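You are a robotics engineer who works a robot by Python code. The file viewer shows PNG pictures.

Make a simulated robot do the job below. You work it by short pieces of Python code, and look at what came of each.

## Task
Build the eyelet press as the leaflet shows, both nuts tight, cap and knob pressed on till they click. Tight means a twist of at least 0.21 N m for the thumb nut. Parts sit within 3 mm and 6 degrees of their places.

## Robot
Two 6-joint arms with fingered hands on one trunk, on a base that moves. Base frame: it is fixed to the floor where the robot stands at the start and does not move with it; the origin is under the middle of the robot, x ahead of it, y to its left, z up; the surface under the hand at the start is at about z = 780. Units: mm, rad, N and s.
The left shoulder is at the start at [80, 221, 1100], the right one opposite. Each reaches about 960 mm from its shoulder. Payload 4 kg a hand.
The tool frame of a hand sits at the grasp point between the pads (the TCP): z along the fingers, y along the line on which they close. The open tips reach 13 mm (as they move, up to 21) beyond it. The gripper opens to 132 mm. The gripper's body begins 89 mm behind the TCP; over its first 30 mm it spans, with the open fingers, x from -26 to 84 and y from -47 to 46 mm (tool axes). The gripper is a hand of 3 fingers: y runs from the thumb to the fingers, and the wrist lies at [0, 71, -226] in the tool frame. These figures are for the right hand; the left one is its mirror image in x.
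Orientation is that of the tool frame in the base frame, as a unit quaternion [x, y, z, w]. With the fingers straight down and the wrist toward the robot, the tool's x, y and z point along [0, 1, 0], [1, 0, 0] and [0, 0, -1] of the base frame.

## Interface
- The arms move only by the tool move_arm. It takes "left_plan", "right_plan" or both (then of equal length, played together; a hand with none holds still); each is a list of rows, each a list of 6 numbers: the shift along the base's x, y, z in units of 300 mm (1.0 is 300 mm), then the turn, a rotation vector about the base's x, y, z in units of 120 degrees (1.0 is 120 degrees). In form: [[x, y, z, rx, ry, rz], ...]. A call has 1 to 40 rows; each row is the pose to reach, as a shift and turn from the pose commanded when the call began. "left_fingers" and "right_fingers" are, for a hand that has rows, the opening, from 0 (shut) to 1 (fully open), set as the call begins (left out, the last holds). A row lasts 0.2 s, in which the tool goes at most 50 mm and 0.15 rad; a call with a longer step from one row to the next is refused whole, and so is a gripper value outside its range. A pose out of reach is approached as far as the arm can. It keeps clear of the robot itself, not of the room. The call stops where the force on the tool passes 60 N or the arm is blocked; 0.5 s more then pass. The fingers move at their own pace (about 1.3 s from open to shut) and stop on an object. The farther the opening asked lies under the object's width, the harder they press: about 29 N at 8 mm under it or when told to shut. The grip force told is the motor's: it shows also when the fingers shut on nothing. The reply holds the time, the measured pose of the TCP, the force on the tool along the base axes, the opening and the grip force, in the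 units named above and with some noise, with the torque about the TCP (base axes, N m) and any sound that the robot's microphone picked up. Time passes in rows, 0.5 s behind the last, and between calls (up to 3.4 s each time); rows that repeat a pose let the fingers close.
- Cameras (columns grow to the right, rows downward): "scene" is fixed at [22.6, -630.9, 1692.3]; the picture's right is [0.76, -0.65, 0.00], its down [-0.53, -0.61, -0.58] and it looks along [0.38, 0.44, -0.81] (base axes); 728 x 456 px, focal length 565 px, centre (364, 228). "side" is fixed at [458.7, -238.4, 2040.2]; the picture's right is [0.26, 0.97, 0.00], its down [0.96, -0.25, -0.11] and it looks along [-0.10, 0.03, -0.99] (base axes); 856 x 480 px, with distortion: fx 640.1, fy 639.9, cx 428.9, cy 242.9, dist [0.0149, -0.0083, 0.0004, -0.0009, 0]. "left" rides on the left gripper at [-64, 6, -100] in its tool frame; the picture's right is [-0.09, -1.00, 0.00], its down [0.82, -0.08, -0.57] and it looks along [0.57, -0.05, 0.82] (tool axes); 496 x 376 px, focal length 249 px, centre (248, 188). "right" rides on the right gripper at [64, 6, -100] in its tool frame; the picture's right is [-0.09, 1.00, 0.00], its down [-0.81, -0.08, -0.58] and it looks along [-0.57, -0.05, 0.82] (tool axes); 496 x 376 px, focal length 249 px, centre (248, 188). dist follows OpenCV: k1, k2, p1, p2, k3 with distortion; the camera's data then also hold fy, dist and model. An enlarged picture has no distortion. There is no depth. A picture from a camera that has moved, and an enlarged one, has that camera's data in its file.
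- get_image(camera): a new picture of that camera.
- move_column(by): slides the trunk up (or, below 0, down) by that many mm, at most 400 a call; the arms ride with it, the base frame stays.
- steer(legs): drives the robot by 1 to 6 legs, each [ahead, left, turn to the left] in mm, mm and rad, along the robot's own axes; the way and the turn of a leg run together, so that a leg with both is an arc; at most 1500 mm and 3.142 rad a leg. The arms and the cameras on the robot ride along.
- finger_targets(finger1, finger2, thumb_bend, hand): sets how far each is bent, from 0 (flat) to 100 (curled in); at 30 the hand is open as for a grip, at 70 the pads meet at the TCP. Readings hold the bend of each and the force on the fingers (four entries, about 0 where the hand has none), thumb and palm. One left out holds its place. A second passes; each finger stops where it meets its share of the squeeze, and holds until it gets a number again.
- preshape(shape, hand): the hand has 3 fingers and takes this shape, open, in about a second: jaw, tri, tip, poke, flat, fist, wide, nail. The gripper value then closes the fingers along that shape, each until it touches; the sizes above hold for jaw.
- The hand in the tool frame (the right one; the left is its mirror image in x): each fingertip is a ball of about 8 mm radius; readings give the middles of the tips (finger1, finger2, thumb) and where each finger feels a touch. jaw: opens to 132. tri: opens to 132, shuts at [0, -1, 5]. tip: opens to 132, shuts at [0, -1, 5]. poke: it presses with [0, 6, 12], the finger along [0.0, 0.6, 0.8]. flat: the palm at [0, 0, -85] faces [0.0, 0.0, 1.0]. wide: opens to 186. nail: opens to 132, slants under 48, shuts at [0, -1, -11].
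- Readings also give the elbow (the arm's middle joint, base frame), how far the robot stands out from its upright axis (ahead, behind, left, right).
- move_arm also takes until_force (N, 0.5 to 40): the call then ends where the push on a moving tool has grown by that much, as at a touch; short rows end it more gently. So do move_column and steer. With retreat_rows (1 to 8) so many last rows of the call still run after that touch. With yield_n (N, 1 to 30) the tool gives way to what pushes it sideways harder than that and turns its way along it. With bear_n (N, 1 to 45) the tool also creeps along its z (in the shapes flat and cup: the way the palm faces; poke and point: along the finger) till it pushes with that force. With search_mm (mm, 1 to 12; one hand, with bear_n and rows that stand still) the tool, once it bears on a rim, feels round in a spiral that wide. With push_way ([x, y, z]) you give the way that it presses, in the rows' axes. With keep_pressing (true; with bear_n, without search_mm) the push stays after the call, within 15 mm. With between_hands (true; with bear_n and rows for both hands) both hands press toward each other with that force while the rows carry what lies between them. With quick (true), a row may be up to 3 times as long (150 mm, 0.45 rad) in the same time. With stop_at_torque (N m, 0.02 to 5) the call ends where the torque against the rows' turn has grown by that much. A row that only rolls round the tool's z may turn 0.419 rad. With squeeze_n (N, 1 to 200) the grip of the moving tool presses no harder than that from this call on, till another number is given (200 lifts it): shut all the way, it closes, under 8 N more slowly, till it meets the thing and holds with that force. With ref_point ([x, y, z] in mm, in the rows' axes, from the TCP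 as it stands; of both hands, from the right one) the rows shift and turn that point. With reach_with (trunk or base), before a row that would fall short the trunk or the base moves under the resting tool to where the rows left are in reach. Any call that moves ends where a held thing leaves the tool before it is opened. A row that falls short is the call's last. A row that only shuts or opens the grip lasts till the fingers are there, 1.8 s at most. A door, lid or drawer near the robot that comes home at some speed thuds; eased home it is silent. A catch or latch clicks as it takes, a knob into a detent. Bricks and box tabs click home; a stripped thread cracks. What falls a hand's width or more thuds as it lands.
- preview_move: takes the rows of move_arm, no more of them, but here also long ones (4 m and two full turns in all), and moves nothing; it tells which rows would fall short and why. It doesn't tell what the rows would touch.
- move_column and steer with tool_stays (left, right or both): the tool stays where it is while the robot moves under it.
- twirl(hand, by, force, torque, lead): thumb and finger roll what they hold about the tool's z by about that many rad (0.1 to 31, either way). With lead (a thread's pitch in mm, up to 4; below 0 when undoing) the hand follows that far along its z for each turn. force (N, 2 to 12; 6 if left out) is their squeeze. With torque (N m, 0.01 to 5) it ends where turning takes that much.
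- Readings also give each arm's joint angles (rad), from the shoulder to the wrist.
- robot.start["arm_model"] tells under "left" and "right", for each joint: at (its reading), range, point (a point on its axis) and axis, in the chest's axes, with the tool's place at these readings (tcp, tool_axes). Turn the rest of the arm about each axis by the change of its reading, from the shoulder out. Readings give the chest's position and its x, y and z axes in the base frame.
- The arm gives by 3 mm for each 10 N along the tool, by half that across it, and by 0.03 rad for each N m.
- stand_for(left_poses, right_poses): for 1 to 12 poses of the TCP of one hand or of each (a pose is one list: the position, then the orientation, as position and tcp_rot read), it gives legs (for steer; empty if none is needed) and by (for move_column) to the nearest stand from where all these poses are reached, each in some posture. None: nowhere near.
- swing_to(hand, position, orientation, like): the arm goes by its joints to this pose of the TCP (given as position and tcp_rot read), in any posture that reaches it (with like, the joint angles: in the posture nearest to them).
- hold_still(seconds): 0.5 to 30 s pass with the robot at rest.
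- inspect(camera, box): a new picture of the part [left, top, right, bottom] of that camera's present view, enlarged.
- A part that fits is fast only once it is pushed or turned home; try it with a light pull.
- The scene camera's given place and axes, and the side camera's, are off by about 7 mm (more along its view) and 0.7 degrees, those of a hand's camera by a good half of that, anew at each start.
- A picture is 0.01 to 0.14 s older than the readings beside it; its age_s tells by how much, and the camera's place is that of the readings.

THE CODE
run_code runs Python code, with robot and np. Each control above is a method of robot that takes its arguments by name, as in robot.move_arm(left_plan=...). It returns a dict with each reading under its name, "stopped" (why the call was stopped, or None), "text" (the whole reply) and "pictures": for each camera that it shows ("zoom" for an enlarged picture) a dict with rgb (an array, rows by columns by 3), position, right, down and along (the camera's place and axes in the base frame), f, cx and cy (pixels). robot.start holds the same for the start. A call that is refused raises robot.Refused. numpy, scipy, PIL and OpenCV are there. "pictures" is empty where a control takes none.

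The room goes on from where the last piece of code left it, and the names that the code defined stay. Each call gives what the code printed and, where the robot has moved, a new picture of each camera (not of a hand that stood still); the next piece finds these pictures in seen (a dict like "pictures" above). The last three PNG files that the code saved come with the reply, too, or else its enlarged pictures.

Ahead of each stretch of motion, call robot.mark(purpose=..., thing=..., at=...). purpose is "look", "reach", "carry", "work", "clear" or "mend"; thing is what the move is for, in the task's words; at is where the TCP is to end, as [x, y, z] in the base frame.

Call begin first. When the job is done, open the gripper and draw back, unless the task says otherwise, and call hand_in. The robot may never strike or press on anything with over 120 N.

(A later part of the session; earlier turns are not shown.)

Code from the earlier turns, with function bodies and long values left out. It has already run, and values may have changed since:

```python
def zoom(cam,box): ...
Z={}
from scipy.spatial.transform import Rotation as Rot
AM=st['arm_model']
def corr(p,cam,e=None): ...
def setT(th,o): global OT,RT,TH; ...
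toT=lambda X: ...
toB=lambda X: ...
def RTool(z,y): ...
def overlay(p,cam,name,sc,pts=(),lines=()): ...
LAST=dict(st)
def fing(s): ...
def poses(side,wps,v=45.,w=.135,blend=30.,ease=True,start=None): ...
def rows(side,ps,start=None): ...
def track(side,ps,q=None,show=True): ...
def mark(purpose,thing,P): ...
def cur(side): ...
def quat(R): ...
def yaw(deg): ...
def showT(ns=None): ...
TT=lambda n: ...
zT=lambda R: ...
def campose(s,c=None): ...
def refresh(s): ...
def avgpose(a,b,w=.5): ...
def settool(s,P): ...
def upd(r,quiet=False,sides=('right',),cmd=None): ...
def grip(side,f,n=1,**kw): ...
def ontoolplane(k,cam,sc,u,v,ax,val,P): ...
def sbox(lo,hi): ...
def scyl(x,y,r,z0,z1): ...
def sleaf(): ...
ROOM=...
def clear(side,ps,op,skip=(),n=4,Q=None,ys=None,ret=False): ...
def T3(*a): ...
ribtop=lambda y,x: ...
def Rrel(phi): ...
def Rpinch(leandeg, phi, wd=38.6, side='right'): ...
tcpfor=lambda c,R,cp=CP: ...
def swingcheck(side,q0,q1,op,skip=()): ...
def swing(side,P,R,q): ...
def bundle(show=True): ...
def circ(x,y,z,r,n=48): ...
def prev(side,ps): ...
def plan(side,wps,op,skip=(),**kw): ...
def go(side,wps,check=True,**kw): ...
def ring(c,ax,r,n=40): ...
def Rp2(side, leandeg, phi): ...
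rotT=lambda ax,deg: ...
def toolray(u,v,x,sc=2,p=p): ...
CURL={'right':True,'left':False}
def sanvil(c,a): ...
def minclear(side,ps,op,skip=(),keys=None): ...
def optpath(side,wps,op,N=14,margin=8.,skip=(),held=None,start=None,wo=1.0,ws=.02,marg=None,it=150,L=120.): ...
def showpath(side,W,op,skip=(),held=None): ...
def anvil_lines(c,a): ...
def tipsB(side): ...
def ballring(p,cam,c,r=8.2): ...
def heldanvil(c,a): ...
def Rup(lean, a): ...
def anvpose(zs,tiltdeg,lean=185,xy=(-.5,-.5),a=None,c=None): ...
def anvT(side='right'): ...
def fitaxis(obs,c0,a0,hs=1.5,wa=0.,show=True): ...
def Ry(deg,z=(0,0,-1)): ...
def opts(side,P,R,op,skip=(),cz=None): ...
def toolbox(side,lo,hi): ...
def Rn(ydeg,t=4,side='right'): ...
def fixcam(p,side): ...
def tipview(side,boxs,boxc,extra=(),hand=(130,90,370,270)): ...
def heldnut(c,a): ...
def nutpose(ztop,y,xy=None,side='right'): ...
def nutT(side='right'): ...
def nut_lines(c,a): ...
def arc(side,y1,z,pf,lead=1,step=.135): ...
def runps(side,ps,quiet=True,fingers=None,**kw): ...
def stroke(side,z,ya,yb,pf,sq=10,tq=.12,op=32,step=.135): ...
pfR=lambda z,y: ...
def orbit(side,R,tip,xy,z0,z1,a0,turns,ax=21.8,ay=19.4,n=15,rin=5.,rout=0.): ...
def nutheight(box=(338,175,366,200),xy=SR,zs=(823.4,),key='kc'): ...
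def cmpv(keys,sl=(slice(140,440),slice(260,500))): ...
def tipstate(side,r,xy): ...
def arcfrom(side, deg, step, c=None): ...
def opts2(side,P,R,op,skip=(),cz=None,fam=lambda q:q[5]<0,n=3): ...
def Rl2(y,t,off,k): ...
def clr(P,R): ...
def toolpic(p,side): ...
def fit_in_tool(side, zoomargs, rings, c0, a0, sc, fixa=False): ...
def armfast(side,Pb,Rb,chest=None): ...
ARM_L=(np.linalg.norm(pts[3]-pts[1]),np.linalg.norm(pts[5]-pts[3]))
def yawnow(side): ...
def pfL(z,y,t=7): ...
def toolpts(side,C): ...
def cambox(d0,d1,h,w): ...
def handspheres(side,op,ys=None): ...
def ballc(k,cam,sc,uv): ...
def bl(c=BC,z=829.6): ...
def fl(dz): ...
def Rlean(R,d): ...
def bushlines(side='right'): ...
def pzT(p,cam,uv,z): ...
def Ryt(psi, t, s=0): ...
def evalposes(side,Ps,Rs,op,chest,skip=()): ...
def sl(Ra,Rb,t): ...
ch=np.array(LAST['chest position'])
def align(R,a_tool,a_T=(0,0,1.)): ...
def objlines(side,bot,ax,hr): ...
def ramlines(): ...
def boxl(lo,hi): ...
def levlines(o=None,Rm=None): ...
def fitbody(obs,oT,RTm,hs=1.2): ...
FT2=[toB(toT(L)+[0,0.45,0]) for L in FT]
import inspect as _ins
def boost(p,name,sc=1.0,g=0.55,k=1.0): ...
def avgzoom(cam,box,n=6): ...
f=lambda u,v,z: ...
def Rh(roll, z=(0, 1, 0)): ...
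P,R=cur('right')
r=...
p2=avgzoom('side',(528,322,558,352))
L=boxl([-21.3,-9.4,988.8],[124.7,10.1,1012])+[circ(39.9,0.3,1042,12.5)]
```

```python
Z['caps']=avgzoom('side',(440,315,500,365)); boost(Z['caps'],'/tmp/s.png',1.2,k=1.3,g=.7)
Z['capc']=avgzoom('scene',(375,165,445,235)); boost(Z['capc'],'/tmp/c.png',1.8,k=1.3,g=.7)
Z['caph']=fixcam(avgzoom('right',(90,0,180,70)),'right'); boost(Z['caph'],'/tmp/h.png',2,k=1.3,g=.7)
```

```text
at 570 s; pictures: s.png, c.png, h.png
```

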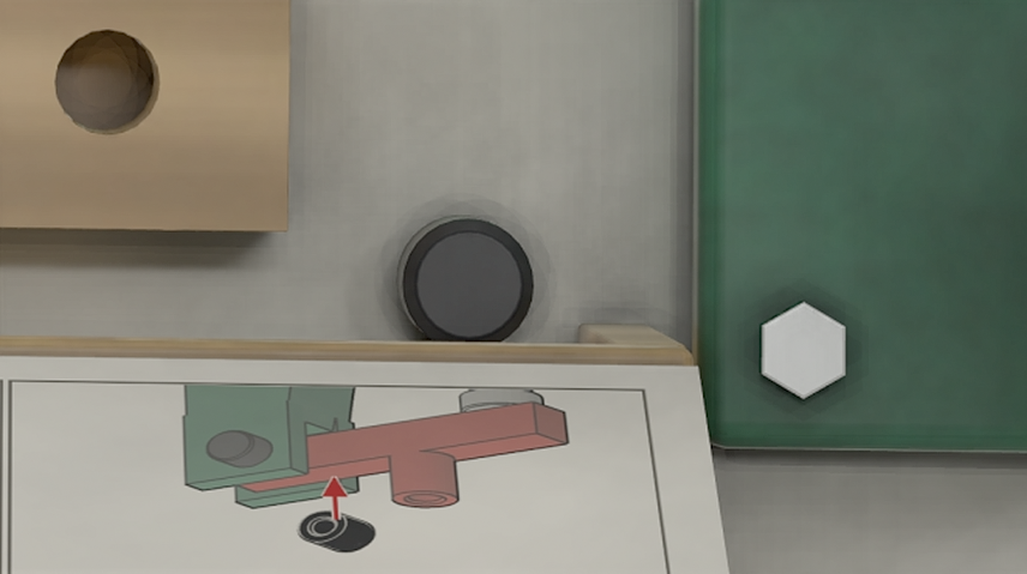

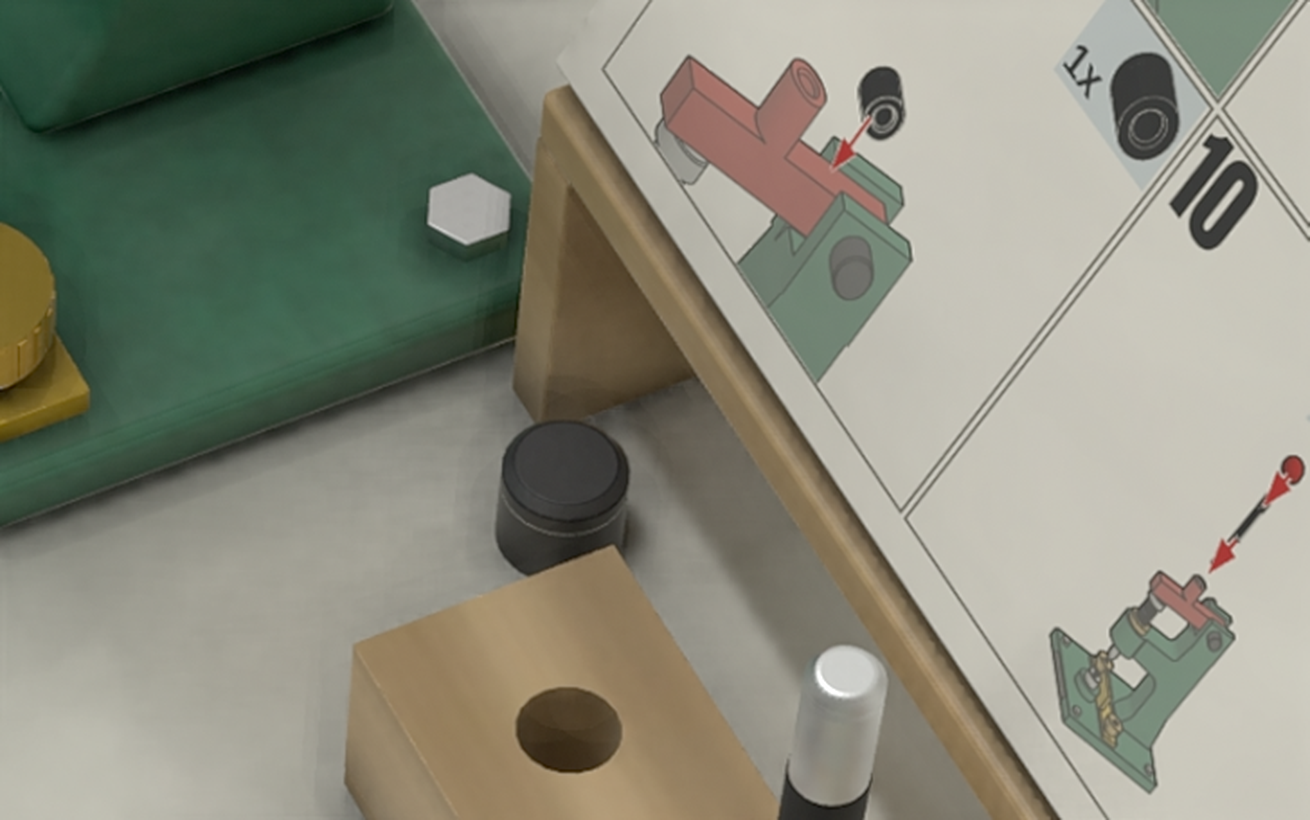

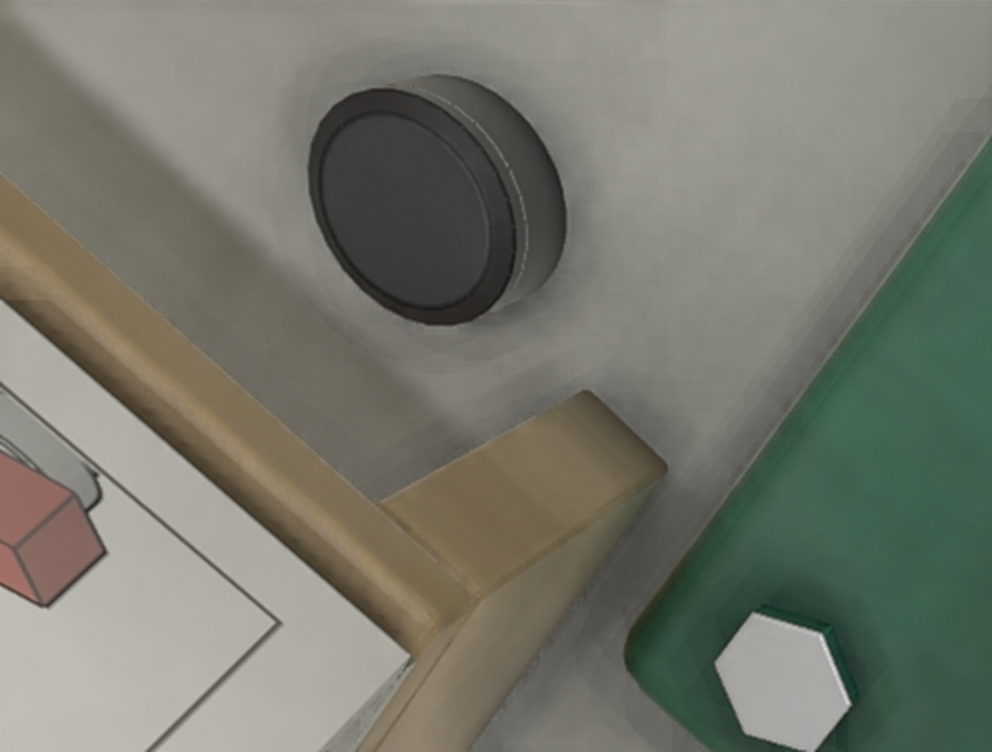

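```python
def ray(p,cam,uv,s=1.):
    q=corr(p,cam); u,v=(np.array(uv,float)+.5)/s-.5; d=np.array(q['along'])+np.array(q['right'])*(u-q['cx'])/q['f']+np.array(q['down'])*(v-q['cy'])/q['f']
    return toT(q['position']),RT.T@d/np.linalg.norm(d)
def tri(rs):
    A=sum(np.eye(3)-np.outer(d,d) for o,d in rs); b=sum((np.eye(3)-np.outer(d,d))@o for o,d in rs); x=np.linalg.solve(A,b)
    return x,[round(float(np.linalg.norm(np.cross(x-o,d))),2) for o,d in rs]
rs=[ray(Z['caps'],'side',(469,284),1.2),ray(Z['capc'],'scene',(566,463),1.8),ray(Z['caph'],'right',(406,209),2)]
print(tri(rs),tri(rs[:2]))
c=tri(rs[:2])[0]
L=[circ(c[0],c[1],c[2],9.5),circ(c[0],c[1],c[2]-2.2,11.7),circ(c[0],c[1],781,11.7)]
print('leg',[tri([ray(Z['capc'],'scene',a,1.8),ray(Z['caph'],'right',b,2)]) for a,b in(((513,387),(667,466)),((545,96),(428,630)),((567,186),(383,503)))])
print([pzT(Z['caps'],'side',np.array(a)/1.2,z) for a,z in(((582,325),781),((650,327),781),((300,339),860),((690,348),860),((289,230),820.3),((698,366),867),((697,100),781),((712,440),796))])
overlay(Z['caps'],'side','/tmp/s.png',1.2,lines=L);overlay(Z['capc'],'scene','/tmp/c.png',1.8,lines=L);overlay(Z['caph'],'right','/tmp/h.png',2,lines=L)
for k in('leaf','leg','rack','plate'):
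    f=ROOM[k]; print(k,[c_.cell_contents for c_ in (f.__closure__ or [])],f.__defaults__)
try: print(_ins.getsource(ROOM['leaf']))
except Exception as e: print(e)
```

```text
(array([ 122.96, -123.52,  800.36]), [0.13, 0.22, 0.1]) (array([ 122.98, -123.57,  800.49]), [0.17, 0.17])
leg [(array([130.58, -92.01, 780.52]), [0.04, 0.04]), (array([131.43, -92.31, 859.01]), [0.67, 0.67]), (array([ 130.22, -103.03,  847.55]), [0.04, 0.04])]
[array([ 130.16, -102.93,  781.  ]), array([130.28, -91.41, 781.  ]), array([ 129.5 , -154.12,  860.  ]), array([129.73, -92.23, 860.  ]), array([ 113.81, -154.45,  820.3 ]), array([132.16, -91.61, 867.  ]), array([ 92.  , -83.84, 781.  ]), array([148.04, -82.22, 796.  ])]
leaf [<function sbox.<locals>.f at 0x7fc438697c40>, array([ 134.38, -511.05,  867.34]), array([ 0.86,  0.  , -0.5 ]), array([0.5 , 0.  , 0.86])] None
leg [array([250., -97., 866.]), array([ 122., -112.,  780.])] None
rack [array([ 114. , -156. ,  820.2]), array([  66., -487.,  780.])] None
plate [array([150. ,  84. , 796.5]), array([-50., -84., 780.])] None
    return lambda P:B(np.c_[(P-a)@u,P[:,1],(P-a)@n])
at 570 s; pictures: s.png, c.png, h.png
```

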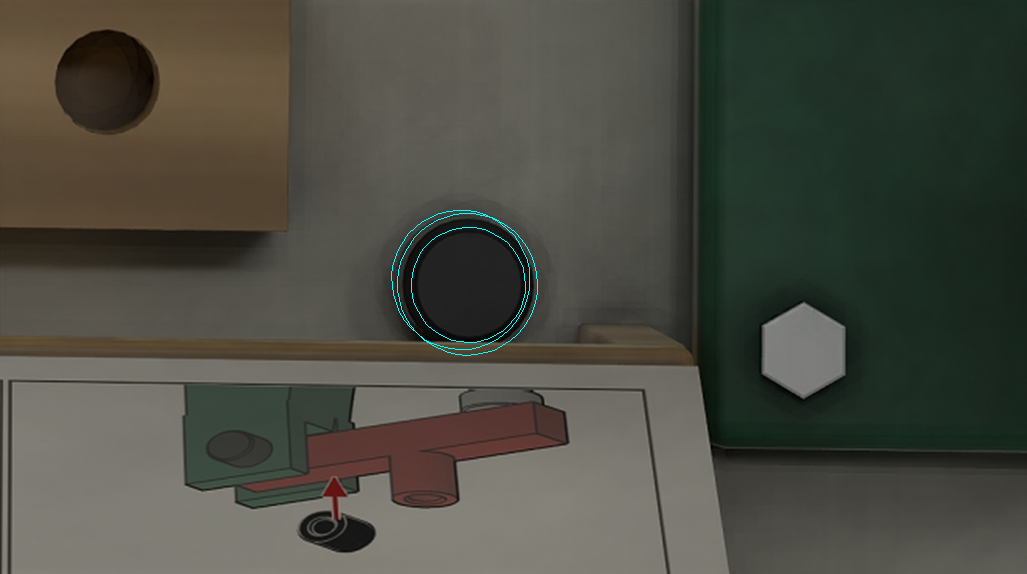

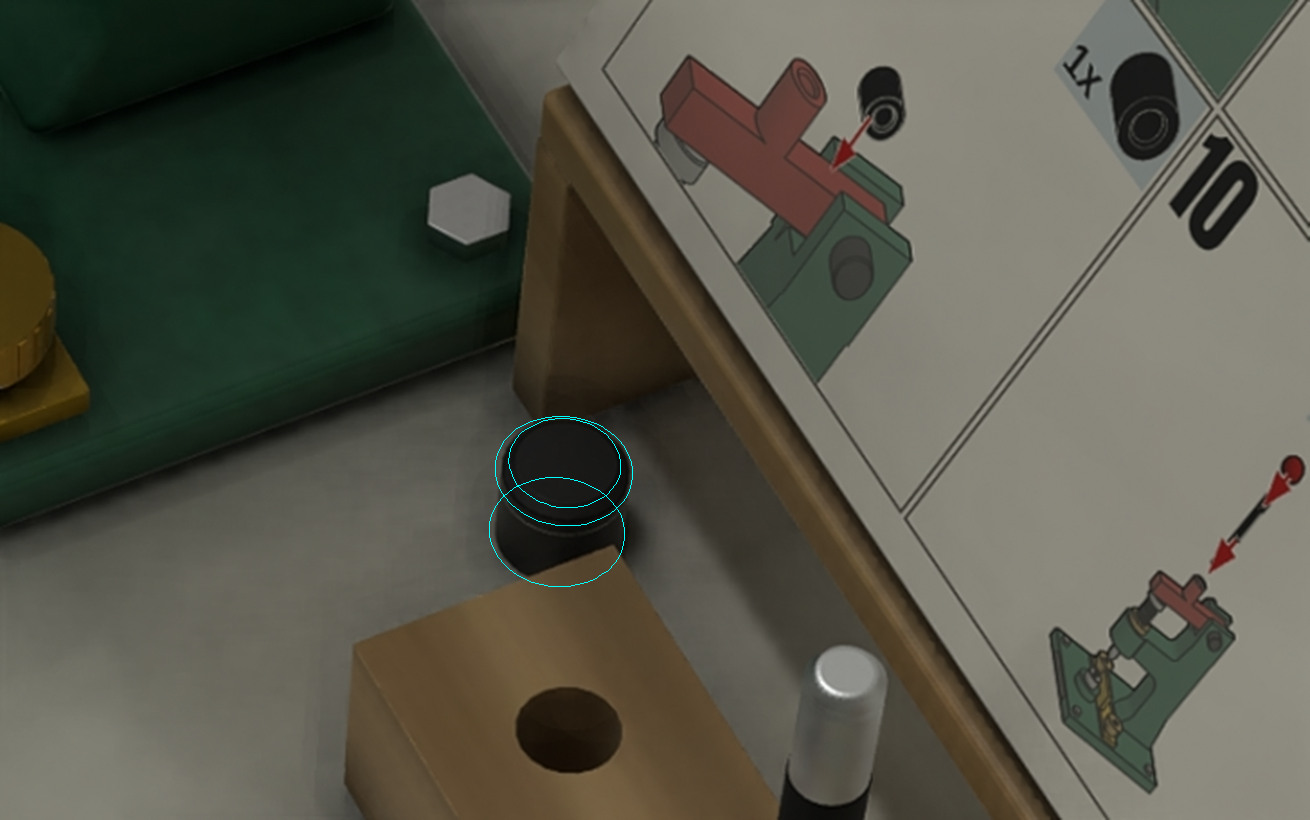

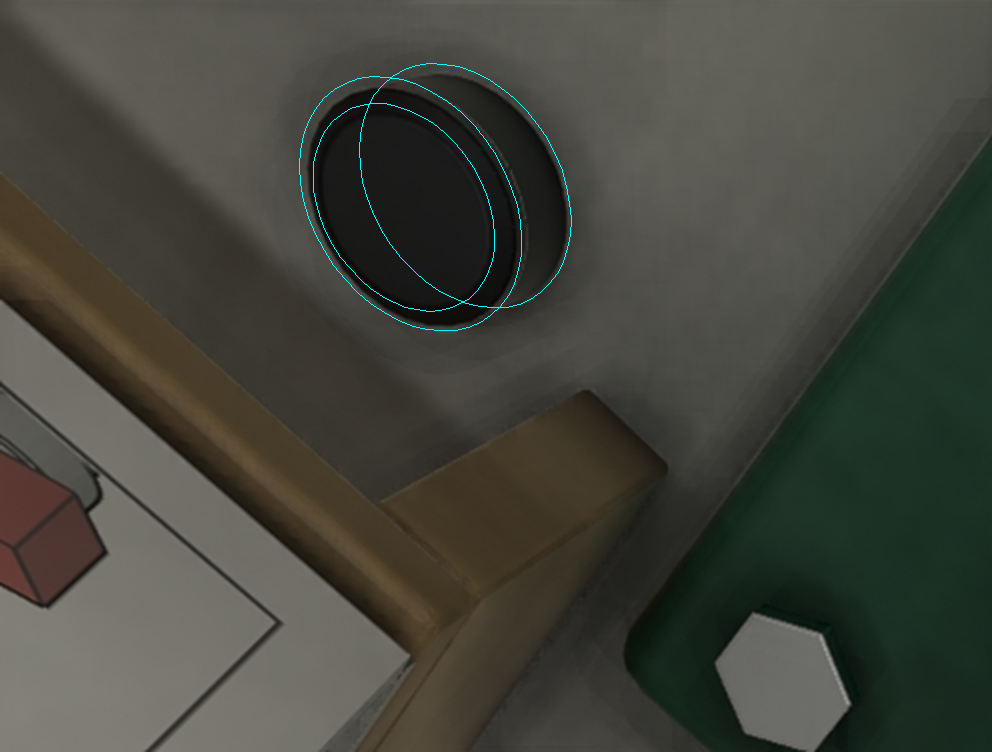

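```python
ROOM['leg']=sbox([130.2,-103.2,780],[250,-91.3,866]); ROOM['rail']=sbox([129.3,-511,847.3],[141,-91.3,864]); ROOM['rack']=sbox([66,-487,780],[114,-154.3,820.3]); ROOM['plate']=sbox([-50,-83.5,780],[149,84,796.5])
cap0=np.array([123,-123.5,800.4]); ROOM['cap']=scyl(123,-123.5,11,780,800.4)
print(CURL)
def Rlt(psi,lean,az):
    # vertical hand with y toward psi, then leaned by `lean` so that its body goes toward azimuth az
    a=np.radians(az); return rotT([-np.sin(a),np.cos(a),0],lean)@Ry(psi)
print(zT(Rlt(0,20,180)))
def hclear(side,P,R,op,skip=()):
    H,r,nm=handspheres(side,op); X=toT(H@R.T+toB(P)); o=[]
    for k,f in ROOM.items():
        if k in skip: continue
        d=f(X)-r; o.append((round(float(d.min()),1),k,nm[d.argmin()]))
    return sorted(o)
for side,psis in(('left',range(-130,-39,10)),('right',range(60,151,10))):
  for psi in psis:
    out=[]
    for lean in(15,20,25,30,35,40):
        best=None
        for az in range(140,221,10):
            R=Rlt(psi,lean,az); P=tcpfor([123,-123.5,794.5],R,np.array([0,1.4,4.5]))
            o=hclear(side,P,R,29,('cap','table'))
            if best is None or o[0][0]>best[1][0]: best=(az,o[0])
        out.append((lean,best[0],)+best[1])
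    print(side,psi,out)
```

```text
{'right': False, 'left': False}
[ 0.34 -0.   -0.94]
left -130 [(15, 170, -14.6, 'leg', 'thtip'), (20, 140, -14.2, 'leg', 'thtip'), (25, 140, -13.6, 'leg', 'thtip'), (30, 140, -13.1, 'leg', 'thtip'), (35, 140, -12.5, 'leg', 'thtip'), (40, 140, -12.4, 'leg', 'thtip')]
left -120 [(15, 170, -13.2, 'leg', 'thtip'), (20, 170, -13.3, 'rack', 'f2'), (25, 160, -13.0, 'leg', 'thtip'), (30, 160, -12.4, 'leg', 'thtip'), (35, 160, -11.8, 'leg', 'thtip'), (40, 160, -11.2, 'leg', 'thtip')]
left -110 [(15, 150, -10.1, 'leg', 'thtip'), (20, 160, -9.7, 'leg', 'thtip'), (25, 160, -9.2, 'leg', 'thtip'), (30, 150, -9.8, 'rack', 'f2'), (35, 150, -9.9, 'leg', 'thtip'), (40, 150, -9.8, 'leg', 'thtip')]
left -100 [(15, 140, -8.9, 'rack', 'f1'), (20, 140, -7.4, 'rack', 'f1'), (25, 140, -6.0, 'leg', 'thtip'), (30, 150, -6.9, 'rack', 'f1'), (35, 150, -6.5, 'leg', 'thtip'), (40, 150, -8.0, 'plate', 'th')]
left -90 [(15, 140, -10.1, 'rack', 'f1'), (20, 140, -8.9, 'rack', 'f1'), (25, 140, -7.8, 'rack', 'f1'), (30, 150, -9.1, 'rack', 'f1'), (35, 150, -9.5, 'plate', 'th'), (40, 160, -10.3, 'rack', 'f1')]
left -80 [(15, 220, -11.5, 'rack', 'f1'), (20, 140, -10.6, 'rail', 'f2'), (25, 140, -9.2, 'plate', 'th'), (30, 150, -9.6, 'rack', 'f1'), (35, 150, -10.0, 'plate', 'th'), (40, 150, -10.6, 'plate', 'th')]
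left -70 [(15, 210, -14.8, 'rail', 'f2'), (20, 190, -10.7, 'rail', 'f2'), (25, 220, -8.8, 'rack', 'f1'), (30, 150, -9.7, 'rack', 'f1'), (35, 150, -10.3, 'plate', 'th'), (40, 160, -10.6, 'plate', 'th')]
left -60 [(15, 220, -13.6, 'leaf', 'f2'), (20, 150, -14.8, 'rail', 'f2'), (25, 190, -11.8, 'rail', 'f2'), (30, 200, -8.6, 'rail', 'f2'), (35, 170, -7.5, 'rack', 'f1'), (40, 170, -8.1, 'rack', 'f1')]
left -50 [(15, 210, -13.8, 'leaf', 'f2'), (20, 200, -13.8, 'leaf', 'f2'), (25, 160, -14.2, 'rail', 'f2'), (30, 200, -12.0, 'rail', 'f2'), (35, 180, -9.8, 'rail', 'f2'), (40, 170, -5.9, 'rail', 'f2')]
left -40 [(15, 200, -14.5, 'rail', 'f1'), (20, 220, -13.3, 'leaf', 'f2'), (25, 210, -13.7, 'leaf', 'f2'), (30, 150, -13.4, 'leaf', 'f2'), (35, 180, -12.7, 'rail', 'f2'), (40, 170, -9.0, 'rail', 'f2')]
right 60 [(15, 180, -15.4, 'leg', 'f2'), (20, 180, -15.4, 'leg', 'f2'), (25, 170, -14.8, 'leg', 'f2'), (30, 180, -16.5, 'rack', 'th'), (35, 180, -17.6, 'rack', 'th'), (40, 180, -18.7, 'rack', 'th')]
right 70 [(15, 180, -16.7, 'rack', 'th'), (20, 180, -17.2, 'rack', 'th'), (25, 180, -17.2, 'rack', 'th'), (30, 180, -17.2, 'rack', 'th'), (35, 180, -19.0, 'rack', 'th'), (40, 180, -19.6, 'rack', 'th')]
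right 80 [(15, 210, -13.6, 'leg', 'f2tip'), (20, 200, -15.6, 'rack', 'th'), (25, 200, -16.9, 'rack', 'th'), (30, 180, -19.0, 'rack', 'th'), (35, 180, -19.0, 'rack', 'th'), (40, 180, -19.0, 'rack', 'th')]
right 90 [(15, 190, -11.3, 'leg', 'f2tip'), (20, 190, -10.4, 'leg', 'f2tip'), (25, 190, -11.5, 'rack', 'th'), (30, 190, -13.1, 'rack', 'th'), (35, 190, -15.0, 'rack', 'th'), (40, 190, -17.2, 'rack', 'th')]
right 100 [(15, 210, -8.6, 'leg', 'f2tip'), (20, 210, -8.2, 'leg', 'f2tip'), (25, 210, -7.7, 'leg', 'f2tip'), (30, 200, -8.7, 'rack', 'th'), (35, 180, -10.4, 'rack', 'th'), (40, 200, -12.3, 'rack', 'th')]
right 110 [(15, 190, -6.8, 'rail', 'th'), (20, 210, -4.3, 'leg', 'f2tip'), (25, 210, -3.8, 'leg', 'f2tip'), (30, 220, -3.2, 'leg', 'f2tip'), (35, 180, -4.7, 'rack', 'th'), (40, 200, -6.9, 'rack', 'th')]
right 120 [(15, 210, -12.9, 'rail', 'th'), (20, 190, -8.7, 'rail', 'th'), (25, 200, -5.5, 'rail', 'th'), (30, 200, -2.3, 'rail', 'th'), (35, 220, 1.3, 'leg', 'f2tip'), (40, 220, -0.5, 'rack', 'th')]
right 130 [(15, 150, -16.0, 'lever', 'wrist'), (20, 180, -13.8, 'rail', 'th'), (25, 200, -11.1, 'rail', 'th'), (30, 220, -7.7, 'rail', 'th'), (35, 180, -4.4, 'rail', 'th'), (40, 210, -0.6, 'rail', 'th')]
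right 140 [(15, 220, -15.1, 'leaf', 'th'), (20, 200, -15.7, 'rail', 'th'), (25, 190, -14.5, 'rail', 'th'), (30, 200, -11.6, 'rail', 'th'), (35, 220, -9.1, 'rail', 'th'), (40, 170, -5.2, 'rail', 'th')]
right 150 [(15, 210, -14.8, 'leaf', 'th'), (20, 190, -14.3, 'leaf', 'th'), (25, 170, -15.0, 'leaf', 'th'), (30, 200, -14.9, 'rail', 'th'), (35, 180, -13.0, 'rail', 'th'), (40, 170, -8.9, 'rail', 'th')]
at 570 s; pictures: none, as the robot has not moved
```

```python
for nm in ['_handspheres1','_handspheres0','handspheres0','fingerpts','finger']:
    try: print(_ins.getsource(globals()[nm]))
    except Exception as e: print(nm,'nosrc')
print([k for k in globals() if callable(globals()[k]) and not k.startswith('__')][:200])
for op in(0,30,80,132):
    H,r,nm=handspheres('left',op)
    print(op,[(tuple(H[i].round().astype(int).tolist()),r[i].round(1).item()) for i in range(len(r)) if nm[i] in('f1','f1tip')])
    print('   ',[(tuple(H[i].round().astype(int).tolist()),r[i].round(1).item()) for i in range(len(r)) if nm[i] in('th','thtip')])
print([(nm[i],tuple(H[i].round().astype(int).tolist()),r[i].round(1).item()) for i in range(len(r)) if nm[i] not in('th','thtip','f1','f2','f1tip','f2tip','nail')])
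```

```text
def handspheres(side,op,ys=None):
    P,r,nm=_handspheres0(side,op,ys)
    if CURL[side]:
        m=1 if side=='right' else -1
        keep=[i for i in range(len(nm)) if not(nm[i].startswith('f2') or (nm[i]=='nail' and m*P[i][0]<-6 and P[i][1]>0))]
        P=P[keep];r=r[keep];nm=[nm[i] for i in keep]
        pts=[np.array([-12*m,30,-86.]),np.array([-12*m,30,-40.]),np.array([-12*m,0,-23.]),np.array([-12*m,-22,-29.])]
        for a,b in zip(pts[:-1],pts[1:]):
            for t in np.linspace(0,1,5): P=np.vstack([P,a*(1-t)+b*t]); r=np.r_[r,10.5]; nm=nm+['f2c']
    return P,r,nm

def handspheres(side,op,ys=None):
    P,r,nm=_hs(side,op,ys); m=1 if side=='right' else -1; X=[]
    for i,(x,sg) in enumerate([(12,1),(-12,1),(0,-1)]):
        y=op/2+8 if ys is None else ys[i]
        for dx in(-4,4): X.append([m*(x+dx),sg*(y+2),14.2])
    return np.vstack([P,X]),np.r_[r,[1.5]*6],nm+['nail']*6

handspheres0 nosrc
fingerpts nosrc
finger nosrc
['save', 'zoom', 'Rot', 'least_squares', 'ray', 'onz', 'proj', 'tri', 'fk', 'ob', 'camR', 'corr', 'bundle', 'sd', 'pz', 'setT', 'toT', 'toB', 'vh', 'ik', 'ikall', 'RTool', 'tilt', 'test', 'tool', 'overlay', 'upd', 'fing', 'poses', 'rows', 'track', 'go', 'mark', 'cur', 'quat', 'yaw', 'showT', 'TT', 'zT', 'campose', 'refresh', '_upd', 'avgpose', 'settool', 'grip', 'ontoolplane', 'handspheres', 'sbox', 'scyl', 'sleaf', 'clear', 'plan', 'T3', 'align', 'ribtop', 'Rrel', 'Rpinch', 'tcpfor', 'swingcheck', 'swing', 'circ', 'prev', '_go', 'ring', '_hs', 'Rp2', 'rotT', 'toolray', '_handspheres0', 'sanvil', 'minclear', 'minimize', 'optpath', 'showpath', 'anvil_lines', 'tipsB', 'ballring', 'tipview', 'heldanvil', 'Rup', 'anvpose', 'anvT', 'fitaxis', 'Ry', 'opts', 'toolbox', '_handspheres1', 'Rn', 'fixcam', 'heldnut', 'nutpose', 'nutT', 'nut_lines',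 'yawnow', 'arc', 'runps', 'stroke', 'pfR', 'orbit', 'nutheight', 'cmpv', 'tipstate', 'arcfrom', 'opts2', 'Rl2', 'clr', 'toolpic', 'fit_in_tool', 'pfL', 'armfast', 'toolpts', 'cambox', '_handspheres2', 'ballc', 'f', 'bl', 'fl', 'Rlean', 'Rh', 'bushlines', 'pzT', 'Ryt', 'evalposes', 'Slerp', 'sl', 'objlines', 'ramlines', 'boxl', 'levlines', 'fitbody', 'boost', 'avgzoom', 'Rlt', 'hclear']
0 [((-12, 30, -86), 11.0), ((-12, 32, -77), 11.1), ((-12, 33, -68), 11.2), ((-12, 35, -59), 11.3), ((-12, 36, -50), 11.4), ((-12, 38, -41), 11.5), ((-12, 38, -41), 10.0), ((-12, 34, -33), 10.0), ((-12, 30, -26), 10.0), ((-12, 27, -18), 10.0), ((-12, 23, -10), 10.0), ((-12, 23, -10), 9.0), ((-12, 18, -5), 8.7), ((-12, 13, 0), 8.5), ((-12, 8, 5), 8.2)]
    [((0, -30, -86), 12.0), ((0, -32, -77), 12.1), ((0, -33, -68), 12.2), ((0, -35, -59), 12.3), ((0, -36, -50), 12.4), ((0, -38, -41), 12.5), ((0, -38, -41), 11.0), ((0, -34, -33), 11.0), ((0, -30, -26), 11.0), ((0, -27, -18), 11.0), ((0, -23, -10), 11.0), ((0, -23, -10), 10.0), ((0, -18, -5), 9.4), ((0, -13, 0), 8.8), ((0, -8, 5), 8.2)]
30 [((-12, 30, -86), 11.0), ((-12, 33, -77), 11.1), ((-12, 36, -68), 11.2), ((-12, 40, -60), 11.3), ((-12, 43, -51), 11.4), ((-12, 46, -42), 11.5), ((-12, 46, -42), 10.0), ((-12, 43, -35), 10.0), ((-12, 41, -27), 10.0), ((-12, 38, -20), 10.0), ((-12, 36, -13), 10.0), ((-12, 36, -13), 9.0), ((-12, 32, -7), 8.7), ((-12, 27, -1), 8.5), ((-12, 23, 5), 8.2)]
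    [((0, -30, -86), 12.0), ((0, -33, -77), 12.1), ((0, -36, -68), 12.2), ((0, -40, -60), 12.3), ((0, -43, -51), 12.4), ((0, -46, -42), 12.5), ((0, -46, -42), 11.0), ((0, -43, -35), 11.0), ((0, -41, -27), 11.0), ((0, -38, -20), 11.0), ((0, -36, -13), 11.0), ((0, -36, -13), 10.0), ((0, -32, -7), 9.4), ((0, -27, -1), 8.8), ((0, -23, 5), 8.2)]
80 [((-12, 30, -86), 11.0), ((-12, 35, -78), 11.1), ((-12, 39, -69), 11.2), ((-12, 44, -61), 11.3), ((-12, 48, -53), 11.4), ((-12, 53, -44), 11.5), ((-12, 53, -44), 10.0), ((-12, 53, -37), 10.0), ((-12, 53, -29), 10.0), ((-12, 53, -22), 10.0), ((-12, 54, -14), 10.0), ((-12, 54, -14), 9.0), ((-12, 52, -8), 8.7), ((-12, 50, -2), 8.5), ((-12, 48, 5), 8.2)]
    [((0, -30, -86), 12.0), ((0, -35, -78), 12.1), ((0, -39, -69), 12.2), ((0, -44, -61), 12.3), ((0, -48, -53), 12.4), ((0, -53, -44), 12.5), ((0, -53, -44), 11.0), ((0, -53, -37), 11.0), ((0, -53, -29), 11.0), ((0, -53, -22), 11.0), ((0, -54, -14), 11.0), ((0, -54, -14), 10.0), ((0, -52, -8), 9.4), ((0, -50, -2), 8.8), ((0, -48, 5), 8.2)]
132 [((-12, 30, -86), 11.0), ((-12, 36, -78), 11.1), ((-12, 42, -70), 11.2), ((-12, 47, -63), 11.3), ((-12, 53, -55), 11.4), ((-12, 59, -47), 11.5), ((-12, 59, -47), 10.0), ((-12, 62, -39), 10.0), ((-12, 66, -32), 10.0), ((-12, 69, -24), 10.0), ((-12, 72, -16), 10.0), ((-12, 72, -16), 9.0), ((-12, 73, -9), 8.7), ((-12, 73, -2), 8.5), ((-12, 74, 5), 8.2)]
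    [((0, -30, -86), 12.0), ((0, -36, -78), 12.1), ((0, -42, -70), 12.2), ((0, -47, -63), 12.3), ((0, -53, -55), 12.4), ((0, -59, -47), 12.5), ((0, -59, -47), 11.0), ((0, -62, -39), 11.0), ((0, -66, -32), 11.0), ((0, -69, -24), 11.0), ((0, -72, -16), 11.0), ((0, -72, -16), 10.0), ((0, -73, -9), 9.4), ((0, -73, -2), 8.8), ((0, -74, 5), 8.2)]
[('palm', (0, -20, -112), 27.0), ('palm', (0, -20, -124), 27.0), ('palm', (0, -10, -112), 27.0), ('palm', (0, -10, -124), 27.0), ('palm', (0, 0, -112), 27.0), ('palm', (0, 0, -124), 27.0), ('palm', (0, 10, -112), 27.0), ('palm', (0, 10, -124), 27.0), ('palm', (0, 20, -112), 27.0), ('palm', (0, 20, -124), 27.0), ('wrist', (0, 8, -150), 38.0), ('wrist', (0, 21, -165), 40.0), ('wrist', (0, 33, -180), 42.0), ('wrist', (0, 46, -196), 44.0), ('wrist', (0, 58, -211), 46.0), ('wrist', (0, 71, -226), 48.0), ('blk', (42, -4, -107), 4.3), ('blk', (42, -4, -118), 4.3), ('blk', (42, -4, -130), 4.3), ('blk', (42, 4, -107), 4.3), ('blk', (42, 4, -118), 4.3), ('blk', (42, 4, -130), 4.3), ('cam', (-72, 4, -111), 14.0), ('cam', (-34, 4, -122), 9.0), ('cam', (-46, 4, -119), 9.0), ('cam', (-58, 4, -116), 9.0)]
at 570 s; pictures: none, as the robot has not moved
```

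```python
def pinchpose(side,fi,phi,t,c,half=19.3,sl_=0.):
    """thumb + finger fi (0: camera side, 1: other) pinch; phi azimuth thumb->finger, t lean of body (toward phi+90), pinch line level (slope sl_)"""
    m=1 if side=='right' else -1; xf=m*(12 if fi==0 else -12); y=np.sqrt((2*half)**2-144)/2
    a=np.array([xf,2*y,0.]); a/=np.linalg.norm(a); mid=np.array([xf/2,0,4.6]); zt=np.array([0,0,1.]); b=np.cross(a,zt)
    ph=np.radians(phi); A=np.array([np.cos(ph),np.sin(ph),0]); N=np.array([-np.sin(ph),np.cos(ph),0]); tt=np.radians(t)
    Zt=-(np.cos(tt)*np.array([0,0,1.])+np.sin(tt)*N); B=np.cross(A,Zt)
    RTm=np.c_[A,B,Zt]@np.c_[a,b,zt].T
    RTm=Rot.from_rotvec(-N*np.radians(sl_)).as_matrix()@RTm
    R=RT@RTm; return np.array(c,float)-RTm@mid,R,2*y-16.5
def hcl(side,P,R,ys,skip=(),drop=()):
    H,r,nm=handspheres(side,0,ys); k_=[i for i in range(len(nm)) if not nm[i].startswith(tuple(drop))] if drop else list(range(len(nm)))
    X=toT(H[k_]@R.T+toB(P)); o=[]
    for k,f in ROOM.items():
        if k in skip: continue
        d=f(X)-r[k_]; o.append((round(float(d.min()),1),k,nm[k_[d.argmin()]]))
    return sorted(o)
res=[]
for side in('left','right'):
  for fi in(0,1):
    for phi in range(-180,180,10):
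      for t in list(range(-70,-19,10))+list(range(20,71,10)):
        P,R,op=pinchpose(side,fi,phi,t,[123,-123.5,793.5]); y=op/2+8.2
        o=hcl(side,P,R,[y+3,y+3,y+3],('cap',))
        if o[0][0]>-3:
            # free finger versus cap when it goes on to shut
            m=1 if side=='right' else -1; xo=m*(-12 if fi==0 else 12)
            fo=toT(np.array([[xo,yy,4.6] for yy in np.linspace(8,y+3,5)])@R.T+toB(P)); dc=(ROOM['cap'](fo)-8.2).min()
            res.append((o[0][0],side,fi,phi,t,round(float(dc),1),o[:3]))
res.sort(key=lambda a:-a[0])
for x in res[:40]: print(x)
```

```text
(-0.8, 'left', 1, 150, 50, 0.1, [(-0.8, 'rail', 'th'), (0.3, 'table', 'nail'), (1.1, 'rod', 'palm')])
(-0.8, 'right', 0, 150, 50, 0.1, [(-0.8, 'rail', 'th'), (0.3, 'table', 'nail'), (1.1, 'rod', 'palm')])
(-1.5, 'left', 1, 140, 40, -1.2, [(-1.5, 'leg', 'f1tip'), (-1.5, 'rail', 'th'), (-0.1, 'table', 'nail')])
(-1.5, 'right', 0, 140, 40, -1.2, [(-1.5, 'leg', 'f2tip'), (-1.5, 'rail', 'th'), (-0.1, 'table', 'nail')])
(-1.8, 'left', 1, 140, 50, 0.1, [(-1.8, 'rack', 'th'), (0.3, 'table', 'nail'), (0.4, 'leg', 'f1tip')])
(-1.8, 'right', 0, 140, 50, 0.1, [(-1.8, 'rack', 'th'), (0.3, 'table', 'nail'), (0.4, 'leg', 'f2tip')])
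at 570 s; pictures: none, as the robot has not moved
```

```python
_handspheres3=handspheres
def handspheres(side,op,ys=None):
    if op<=132: return _handspheres3(side,op,ys)
    P,r,nm=_handspheres3(side,132,None); P=P.copy(); a=np.radians(19*(op-132)/54)
    for i,n_ in enumerate(nm):
        if n_[:2] in('f1','f2','th') or n_=='nail':
            sg=np.sign(P[i,1]); d=np.array([abs(P[i,1])-30,P[i,2]+86]); P[i,1]=sg*(30+d[0]*np.cos(a)+d[1]*np.sin(a)); P[i,2]=-86-d[0]*np.sin(a)+d[1]*np.cos(a)
    return P,r,nm
H,r,nm=handspheres('left',186); print([H[i].round(1).tolist() for i in range(len(r)) if nm[i]=='f1tip'][-1],ARM_L,np.array(AM['left']['point'][1]))
NW=np.array([0,101.2,-14.3])
for side in('left','right'):
  for psi in(-4,-8,-12):
    R=Ry(psi); P=tcpfor([144,-130.5,797],R,NW)
    print(side,psi,P,hclear(side,P,R,186,())[:5])
    for cz in(1575,1500,1450,1400,1350):
        e=evalposes(side,P[None],R[None],186,np.r_[ch[:2],cz]); print('   ',cz,[round(float(x[0]),2) for x in e])
for cz in(1575,1500,1450,1400,1350):
    c=np.r_[ch[:2],cz]; o=[]
    R=Ry(126); P=tcpfor([91,-319.5,851.5],R,np.array([0,1.4,4.5])); o.append(evalposes('right',np.array([P,P+[0,0,50]]),np.array([R,R]),33,c,('pin',)))
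    R=Rh(0) if 0 else RTool((0,1,0),(0,0,1)); o.append(evalposes('right',np.array([[104.5,-110,1000],[104.5,-35,1000]]),np.array([R,R]),20,c))
    R=RTool((0,-1,0),(0,0,1)); o.append(evalposes('left',np.array([[104.5,80,1000],[104.5,40,1000]]),np.array([R,R]),20,c))
    print(cz,[[np.round(x,2).tolist() for x in (e[0],e[2],e[3],e[5])] for e in o])
```

```text
[-12.0, 101.1, -14.7] (np.float64(376.869274417536), np.float64(344.11869055123145)) [ 76.9 219.9   0.6]
left -4 [  43.05 -123.44  782.7 ] [(0.7, 'cap', 'f2tip'), (4.3, 'leg', 'f2'), (5.1, 'rail', 'f2'), (7.9, 'table', 'f1tip'), (8.2, 'rack', 'f1')]
    1575 [0.7, 0.22, 1.58, -100.67, 0.7, 44.79]
    1500 [0.77, 0.22, 1.65, -50.79, 0.7, 39.26]
    1450 [0.82, 0.22, 1.7, -19.9, 0.7, 34.27]
    1400 [0.73, 0.52, 1.91, 8.82, 0.7, 24.27]
    1350 [0.65, 0.84, 2.13, 35.09, 0.7, 5.23]
left -8 [  43.78 -116.42  782.7 ] [(1.5, 'cap', 'f2tip'), (3.3, 'leg', 'f2'), (4.1, 'rail', 'f2'), (7.9, 'table', 'f1tip'), (9.0, 'rack', 'f1')]
    1575 [0.7, 0.22, 1.6, -100.13, 1.5, 43.1]
    1500 [0.77, 0.22, 1.67, -50.22, 1.5, 37.8]
    1450 [0.82, 0.22, 1.72, -19.3, 1.5, 32.7]
    1400 [0.73, 0.54, 1.93, 9.44, 1.5, 22.39]
    1350 [0.64, 0.84, 2.15, 35.74, 1.5, 4.1]
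left -12 [  45.01 -109.46  782.7 ] [(-1.9, 'plate', 'thtip'), (1.9, 'leg', 'f2'), (2.3, 'cap', 'f2tip'), (3.0, 'rail', 'f2'), (7.9, 'table', 'f1tip')]
    1575 [0.7, 0.22, 1.61, -99.7, -1.86, 41.45]
    1500 [0.77, 0.22, 1.68, -49.76, -1.86, 36.35]
    1450 [0.82, 0.22, 1.73, -18.83, -1.86, 31.12]
    1400 [0.72, 0.54, 1.95, 9.94, -1.86, 20.54]
    1350 [0.64, 0.85, 2.17, 36.25, -1.86, 2.98]
right -4 [  43.05 -123.44  782.7 ] [(0.7, 'cap', 'f1tip'), (4.3, 'leg', 'f1'), (5.1, 'rail', 'f1'), (7.9, 'table', 'f1tip'), (8.2, 'rack', 'f2')]
    1575 [0.52, 0.3, 1.47, 0.67, 0.7, 47.12]
    1500 [0.25, 1.02, 1.91, 58.08, 0.7, 47.12]
    1450 [0.19, 1.25, 2.07, 94.28, 0.7, 47.12]
    1400 [0.17, 1.43, 2.22, 128.48, 0.7, 47.12]
    1350 [0.17, 1.57, 2.35, 160.29, 0.7, 47.12]
right -8 [  43.78 -116.42  782.7 ] [(1.5, 'cap', 'f1tip'), (3.3, 'leg', 'f1'), (4.1, 'rail', 'f1'), (7.9, 'table', 'f1tip'), (9.0, 'rack', 'f2')]
    1575 [0.55, 0.24, 1.43, 0.07, 1.5, 46.93]
    1500 [0.25, 1.02, 1.88, 57.43, 1.5, 46.93]
    1450 [0.2, 1.24, 2.04, 93.59, 1.5, 46.93]
    1400 [0.17, 1.42, 2.19, 127.75, 1.5, 46.93]
    1350 [0.17, 1.57, 2.32, 159.52, 1.5, 46.93]
right -12 [  45.01 -109.46  782.7 ] [(-1.9, 'plate', 'thtip'), (1.9, 'leg', 'f1'), (2.3, 'cap', 'f1tip'), (3.0, 'rail', 'f1'), (6.0, 'arm', 'cam')]
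    1575 [0.56, 0.22, 1.4, -0.62, -1.86, 46.61]
    1500 [0.25, 1.01, 1.86, 56.68, -1.86, 46.61]
    1450 [0.2, 1.24, 2.02, 92.8, -1.86, 46.61]
    1400 [0.18, 1.42, 2.16, 126.91, -1.86, 46.61]
    1350 [0.17, 1.57, 2.29, 158.64, -1.86, 46.61]
1575 [[[-0.03, -0.06], [1.03, 1.16], [114.69, 154.66], [118.35, 164.01]], [[0.15, 0.14], [1.46, 1.32], [72.09, 73.18], [86.45, 86.45]], [[0.72, 0.71], [1.38, 1.33], [-25.0, -17.0], [120.1, 120.1]]]
1500 [[[-0.08, -0.08], [1.21, 1.33], [174.02, 211.27], [118.35, 164.01]], [[0.08, 0.08], [1.62, 1.48], [128.52, 129.72], [86.45, 86.45]], [[0.56, 0.51], [1.62, 1.59], [23.57, 32.14], [120.1, 120.1]]]
1450 [[[-0.08, -0.07], [1.33, 1.46], [211.27, 246.16], [118.35, 164.01]], [[0.07, 0.06], [1.71, 1.57], [163.7, 164.97], [86.45, 86.45]], [[0.49, 0.45], [1.75, 1.71], [53.23, 62.18], [120.1, 120.1]]]
1400 [[[-0.07, -0.04], [1.46, 1.58], [246.16, 278.16], [118.35, 162.86]], [[0.07, 0.07], [1.81, 1.67], [196.47, 197.82], [86.45, 86.45]], [[0.47, 0.44], [1.85, 1.81], [80.36, 89.69], [120.1, 120.1]]]
1350 [[[-0.04, 0.02], [1.58, 1.71], [278.16, 306.58], [116.76, 153.78]], [[0.1, 0.09], [1.89, 1.76], [226.35, 227.78], [86.45, 86.45]], [[0.48, 0.45], [1.94, 1.9], [104.61, 114.32], [104.33, 100.99]]]
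at 570 s; pictures: none, as the robot has not moved
```

```python
def nest(op):
    H,r,nm=handspheres('right',op); h=[H[i] for i in range(len(r)) if nm[i]=='f1tip'][-1]; return np.array([0,h[1],h[2]])
R=Ry(-3)
for op in(165,186):
    print(op,nest(op))
    for z in(825,818,812,808,804,800,796,793):
        best=None; row=[]
        for X in np.arange(118,160,2.):
            P=tcpfor([X,-130,z],R,nest(op)); o=hclear('right',P,R,op,('leg','table'))
            row.append(o[0][0])
        print(z,' '.join('%4.0f'%v for v in row))
    print('   ',' '.join('%4.0f'%v for v in np.arange(118,160,2.)))
```

```text
165 [ 0.   91.33 -6.11]
825    5    5    3    1   -1   -3   -5   -6   -7   -8   -8  -10  -12  -14  -14  -14  -15  -15  -13  -13  -14
818    5    5    6    4    3    2   -0   -2   -4   -6   -7   -7   -8  -10  -12  -14  -14  -14  -15  -15  -14
812    3    3    3    3    3    3    3    1    0   -2   -4   -5   -7   -8   -8   -9  -11  -13  -15  -15  -16
808   -1   -1   -1   -1   -1   -1   -1   -1   -0   -0   -2   -3   -4   -5   -7   -9  -11  -11  -12  -14  -16
804   -5   -5   -5   -5   -5   -5   -5   -5   -4   -3   -2   -1   -2   -4   -6   -7   -8  -10  -12  -14  -16
800   -9   -9   -9   -9   -9   -9   -9   -8   -6   -4   -3   -1   -0   -2   -4   -6   -8  -10  -12  -12  -12
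796  -12  -13  -13  -13  -13  -11  -10   -8   -6   -6   -4   -2   -1   -1   -3   -5   -6   -7   -8   -8   -8
793  -12  -13  -14  -14  -13  -11  -10   -9   -8   -7   -5   -3   -1    0   -1   -3   -4   -4   -5   -6   -8
     118  120  122  124  126  128  130  132  134  136  138  140  142  144  146  148  150  152  154  156  158
186 [  0.   101.1  -14.66]
825    5    6    6    4    2   -0   -2   -4   -5   -6   -6   -7   -9  -11  -13  -13  -13  -14  -16  -15  -13
818    5    5    5    6    5    4    3    2   -0   -2   -4   -5   -6   -6   -8  -10  -12  -12  -12  -12  -14
812    3    3    3    3    3    3    3    3    4    2    1   -1   -2   -4   -5   -6   -6   -8  -10  -12  -12
808   -1   -1   -1   -1   -1   -1   -1   -1   -0    0    1    2    0   -1   -2   -4   -6   -7   -8   -8  -10
804   -5   -5   -5   -5   -5   -5   -5   -5   -4   -3   -2    0    2    2   -0   -2   -3   -4   -6   -8  -10
800   -9   -9   -9   -9   -9   -9   -9   -8   -6   -4   -3   -1    0    2    2    1   -1   -3   -5   -6   -8
796  -12  -13  -13  -13  -13  -11  -10   -8   -7   -6   -5   -3   -2    0    2    2    1   -1   -2   -3   -4
793  -12  -13  -14  -14  -13  -11  -10  -10   -9   -7   -6   -4   -2   -1    1    2    3    1    0   -0   -1
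     118  120  122  124  126  128  130  132  134  136  138  140  142  144  146  148  150  152  154  156  158
at 570 s; pictures: none, as the robot has not moved
```

```python
P,R=cur('right'); print(P)
wps=[([20,-70,1065],Ry(135)),([-5,-135,1020],Ry(105)),([-15,-145,945],Ry(50)),([-12,-130,895],Ry(-3))]
ps=plan('right',wps,132)
for cz in(1520,1505,1490):
    c=np.r_[ch[:2],cz]; R=Rlt(-3,2,180)
    Ps=np.array([tcpfor(n_,R,nest(186)) for n_ in([100,-128,835],[144,-128,802],[30,-128,799])]+[[-60,-150,880.]])
    e=evalposes('right',Ps,np.array([R]*4),186,c); print(cz,[np.round(x,2).tolist() for x in e])
```

```text
[  38.17   -3.93 1061.36]
21 rows, max err 0.2645 qmin [-0.56 -0.14  1.43 -0.74 -2.01 -1.8 ] qmax [-0.14  0.09  1.9   0.32 -1.77  0.53] qend [-0.14  0.01  1.43  0.32 -2.01  0.53] max dq 0.15
clear: [('lever', (22.9, 'nail', 3)), ('ramon', (32.2, 'cam', 20)), ('springon', (41.7, 'cam', 20)), ('head', (42.3, 'nail', 10)), ('bushon', (43.3, 'nail', 10)), ('boss', (43.9, 'f2tip', 1))]
preview: right hand would fall short: row 7, 8, 9, 10, 11, 12, 13, 14, 15, 16, 17, 18, 19, 20, 21 (row 7: joint 5 at its end (1 is at the shoulder); short by 10.0 mm and 0.14 rad; no clear posture reaches the last pose from here; it does with the base -100.0 mm ahead and 0.0 to the left; it does with the tool turned by [0.122, -0.227, 0.0] rad about the base axes; with reach_with the robot looks for a place from which the rows are in reach)
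1520 [[0.08, 0.25, -0.05, -0.13], [1.28, 0.96, 1.33, 1.71], [1.96, 1.82, 1.85, 2.16], [101.08, 49.68, 109.54, 191.51], [11.64, 2.09, 9.48, 62.57], [68.6, 55.14, 70.84, 118.11]]
1505 [[0.07, 0.23, -0.07, -0.13], [1.34, 1.04, 1.39, 1.75], [2.01, 1.88, 1.89, 2.2], [112.5, 60.97, 122.03, 203.1], [11.64, 2.09, 9.48, 62.57], [68.6, 55.14, 70.84, 118.11]]
1490 [[0.06, 0.21, -0.08, -0.13], [1.4, 1.11, 1.45, 1.8], [2.05, 1.93, 1.93, 2.24], [123.77, 72.1, 134.4, 214.52], [11.64, 2.09, 9.48, 62.57], [68.6, 55.14, 70.84, 118.11]]
at 570 s; pictures: scene, side
```

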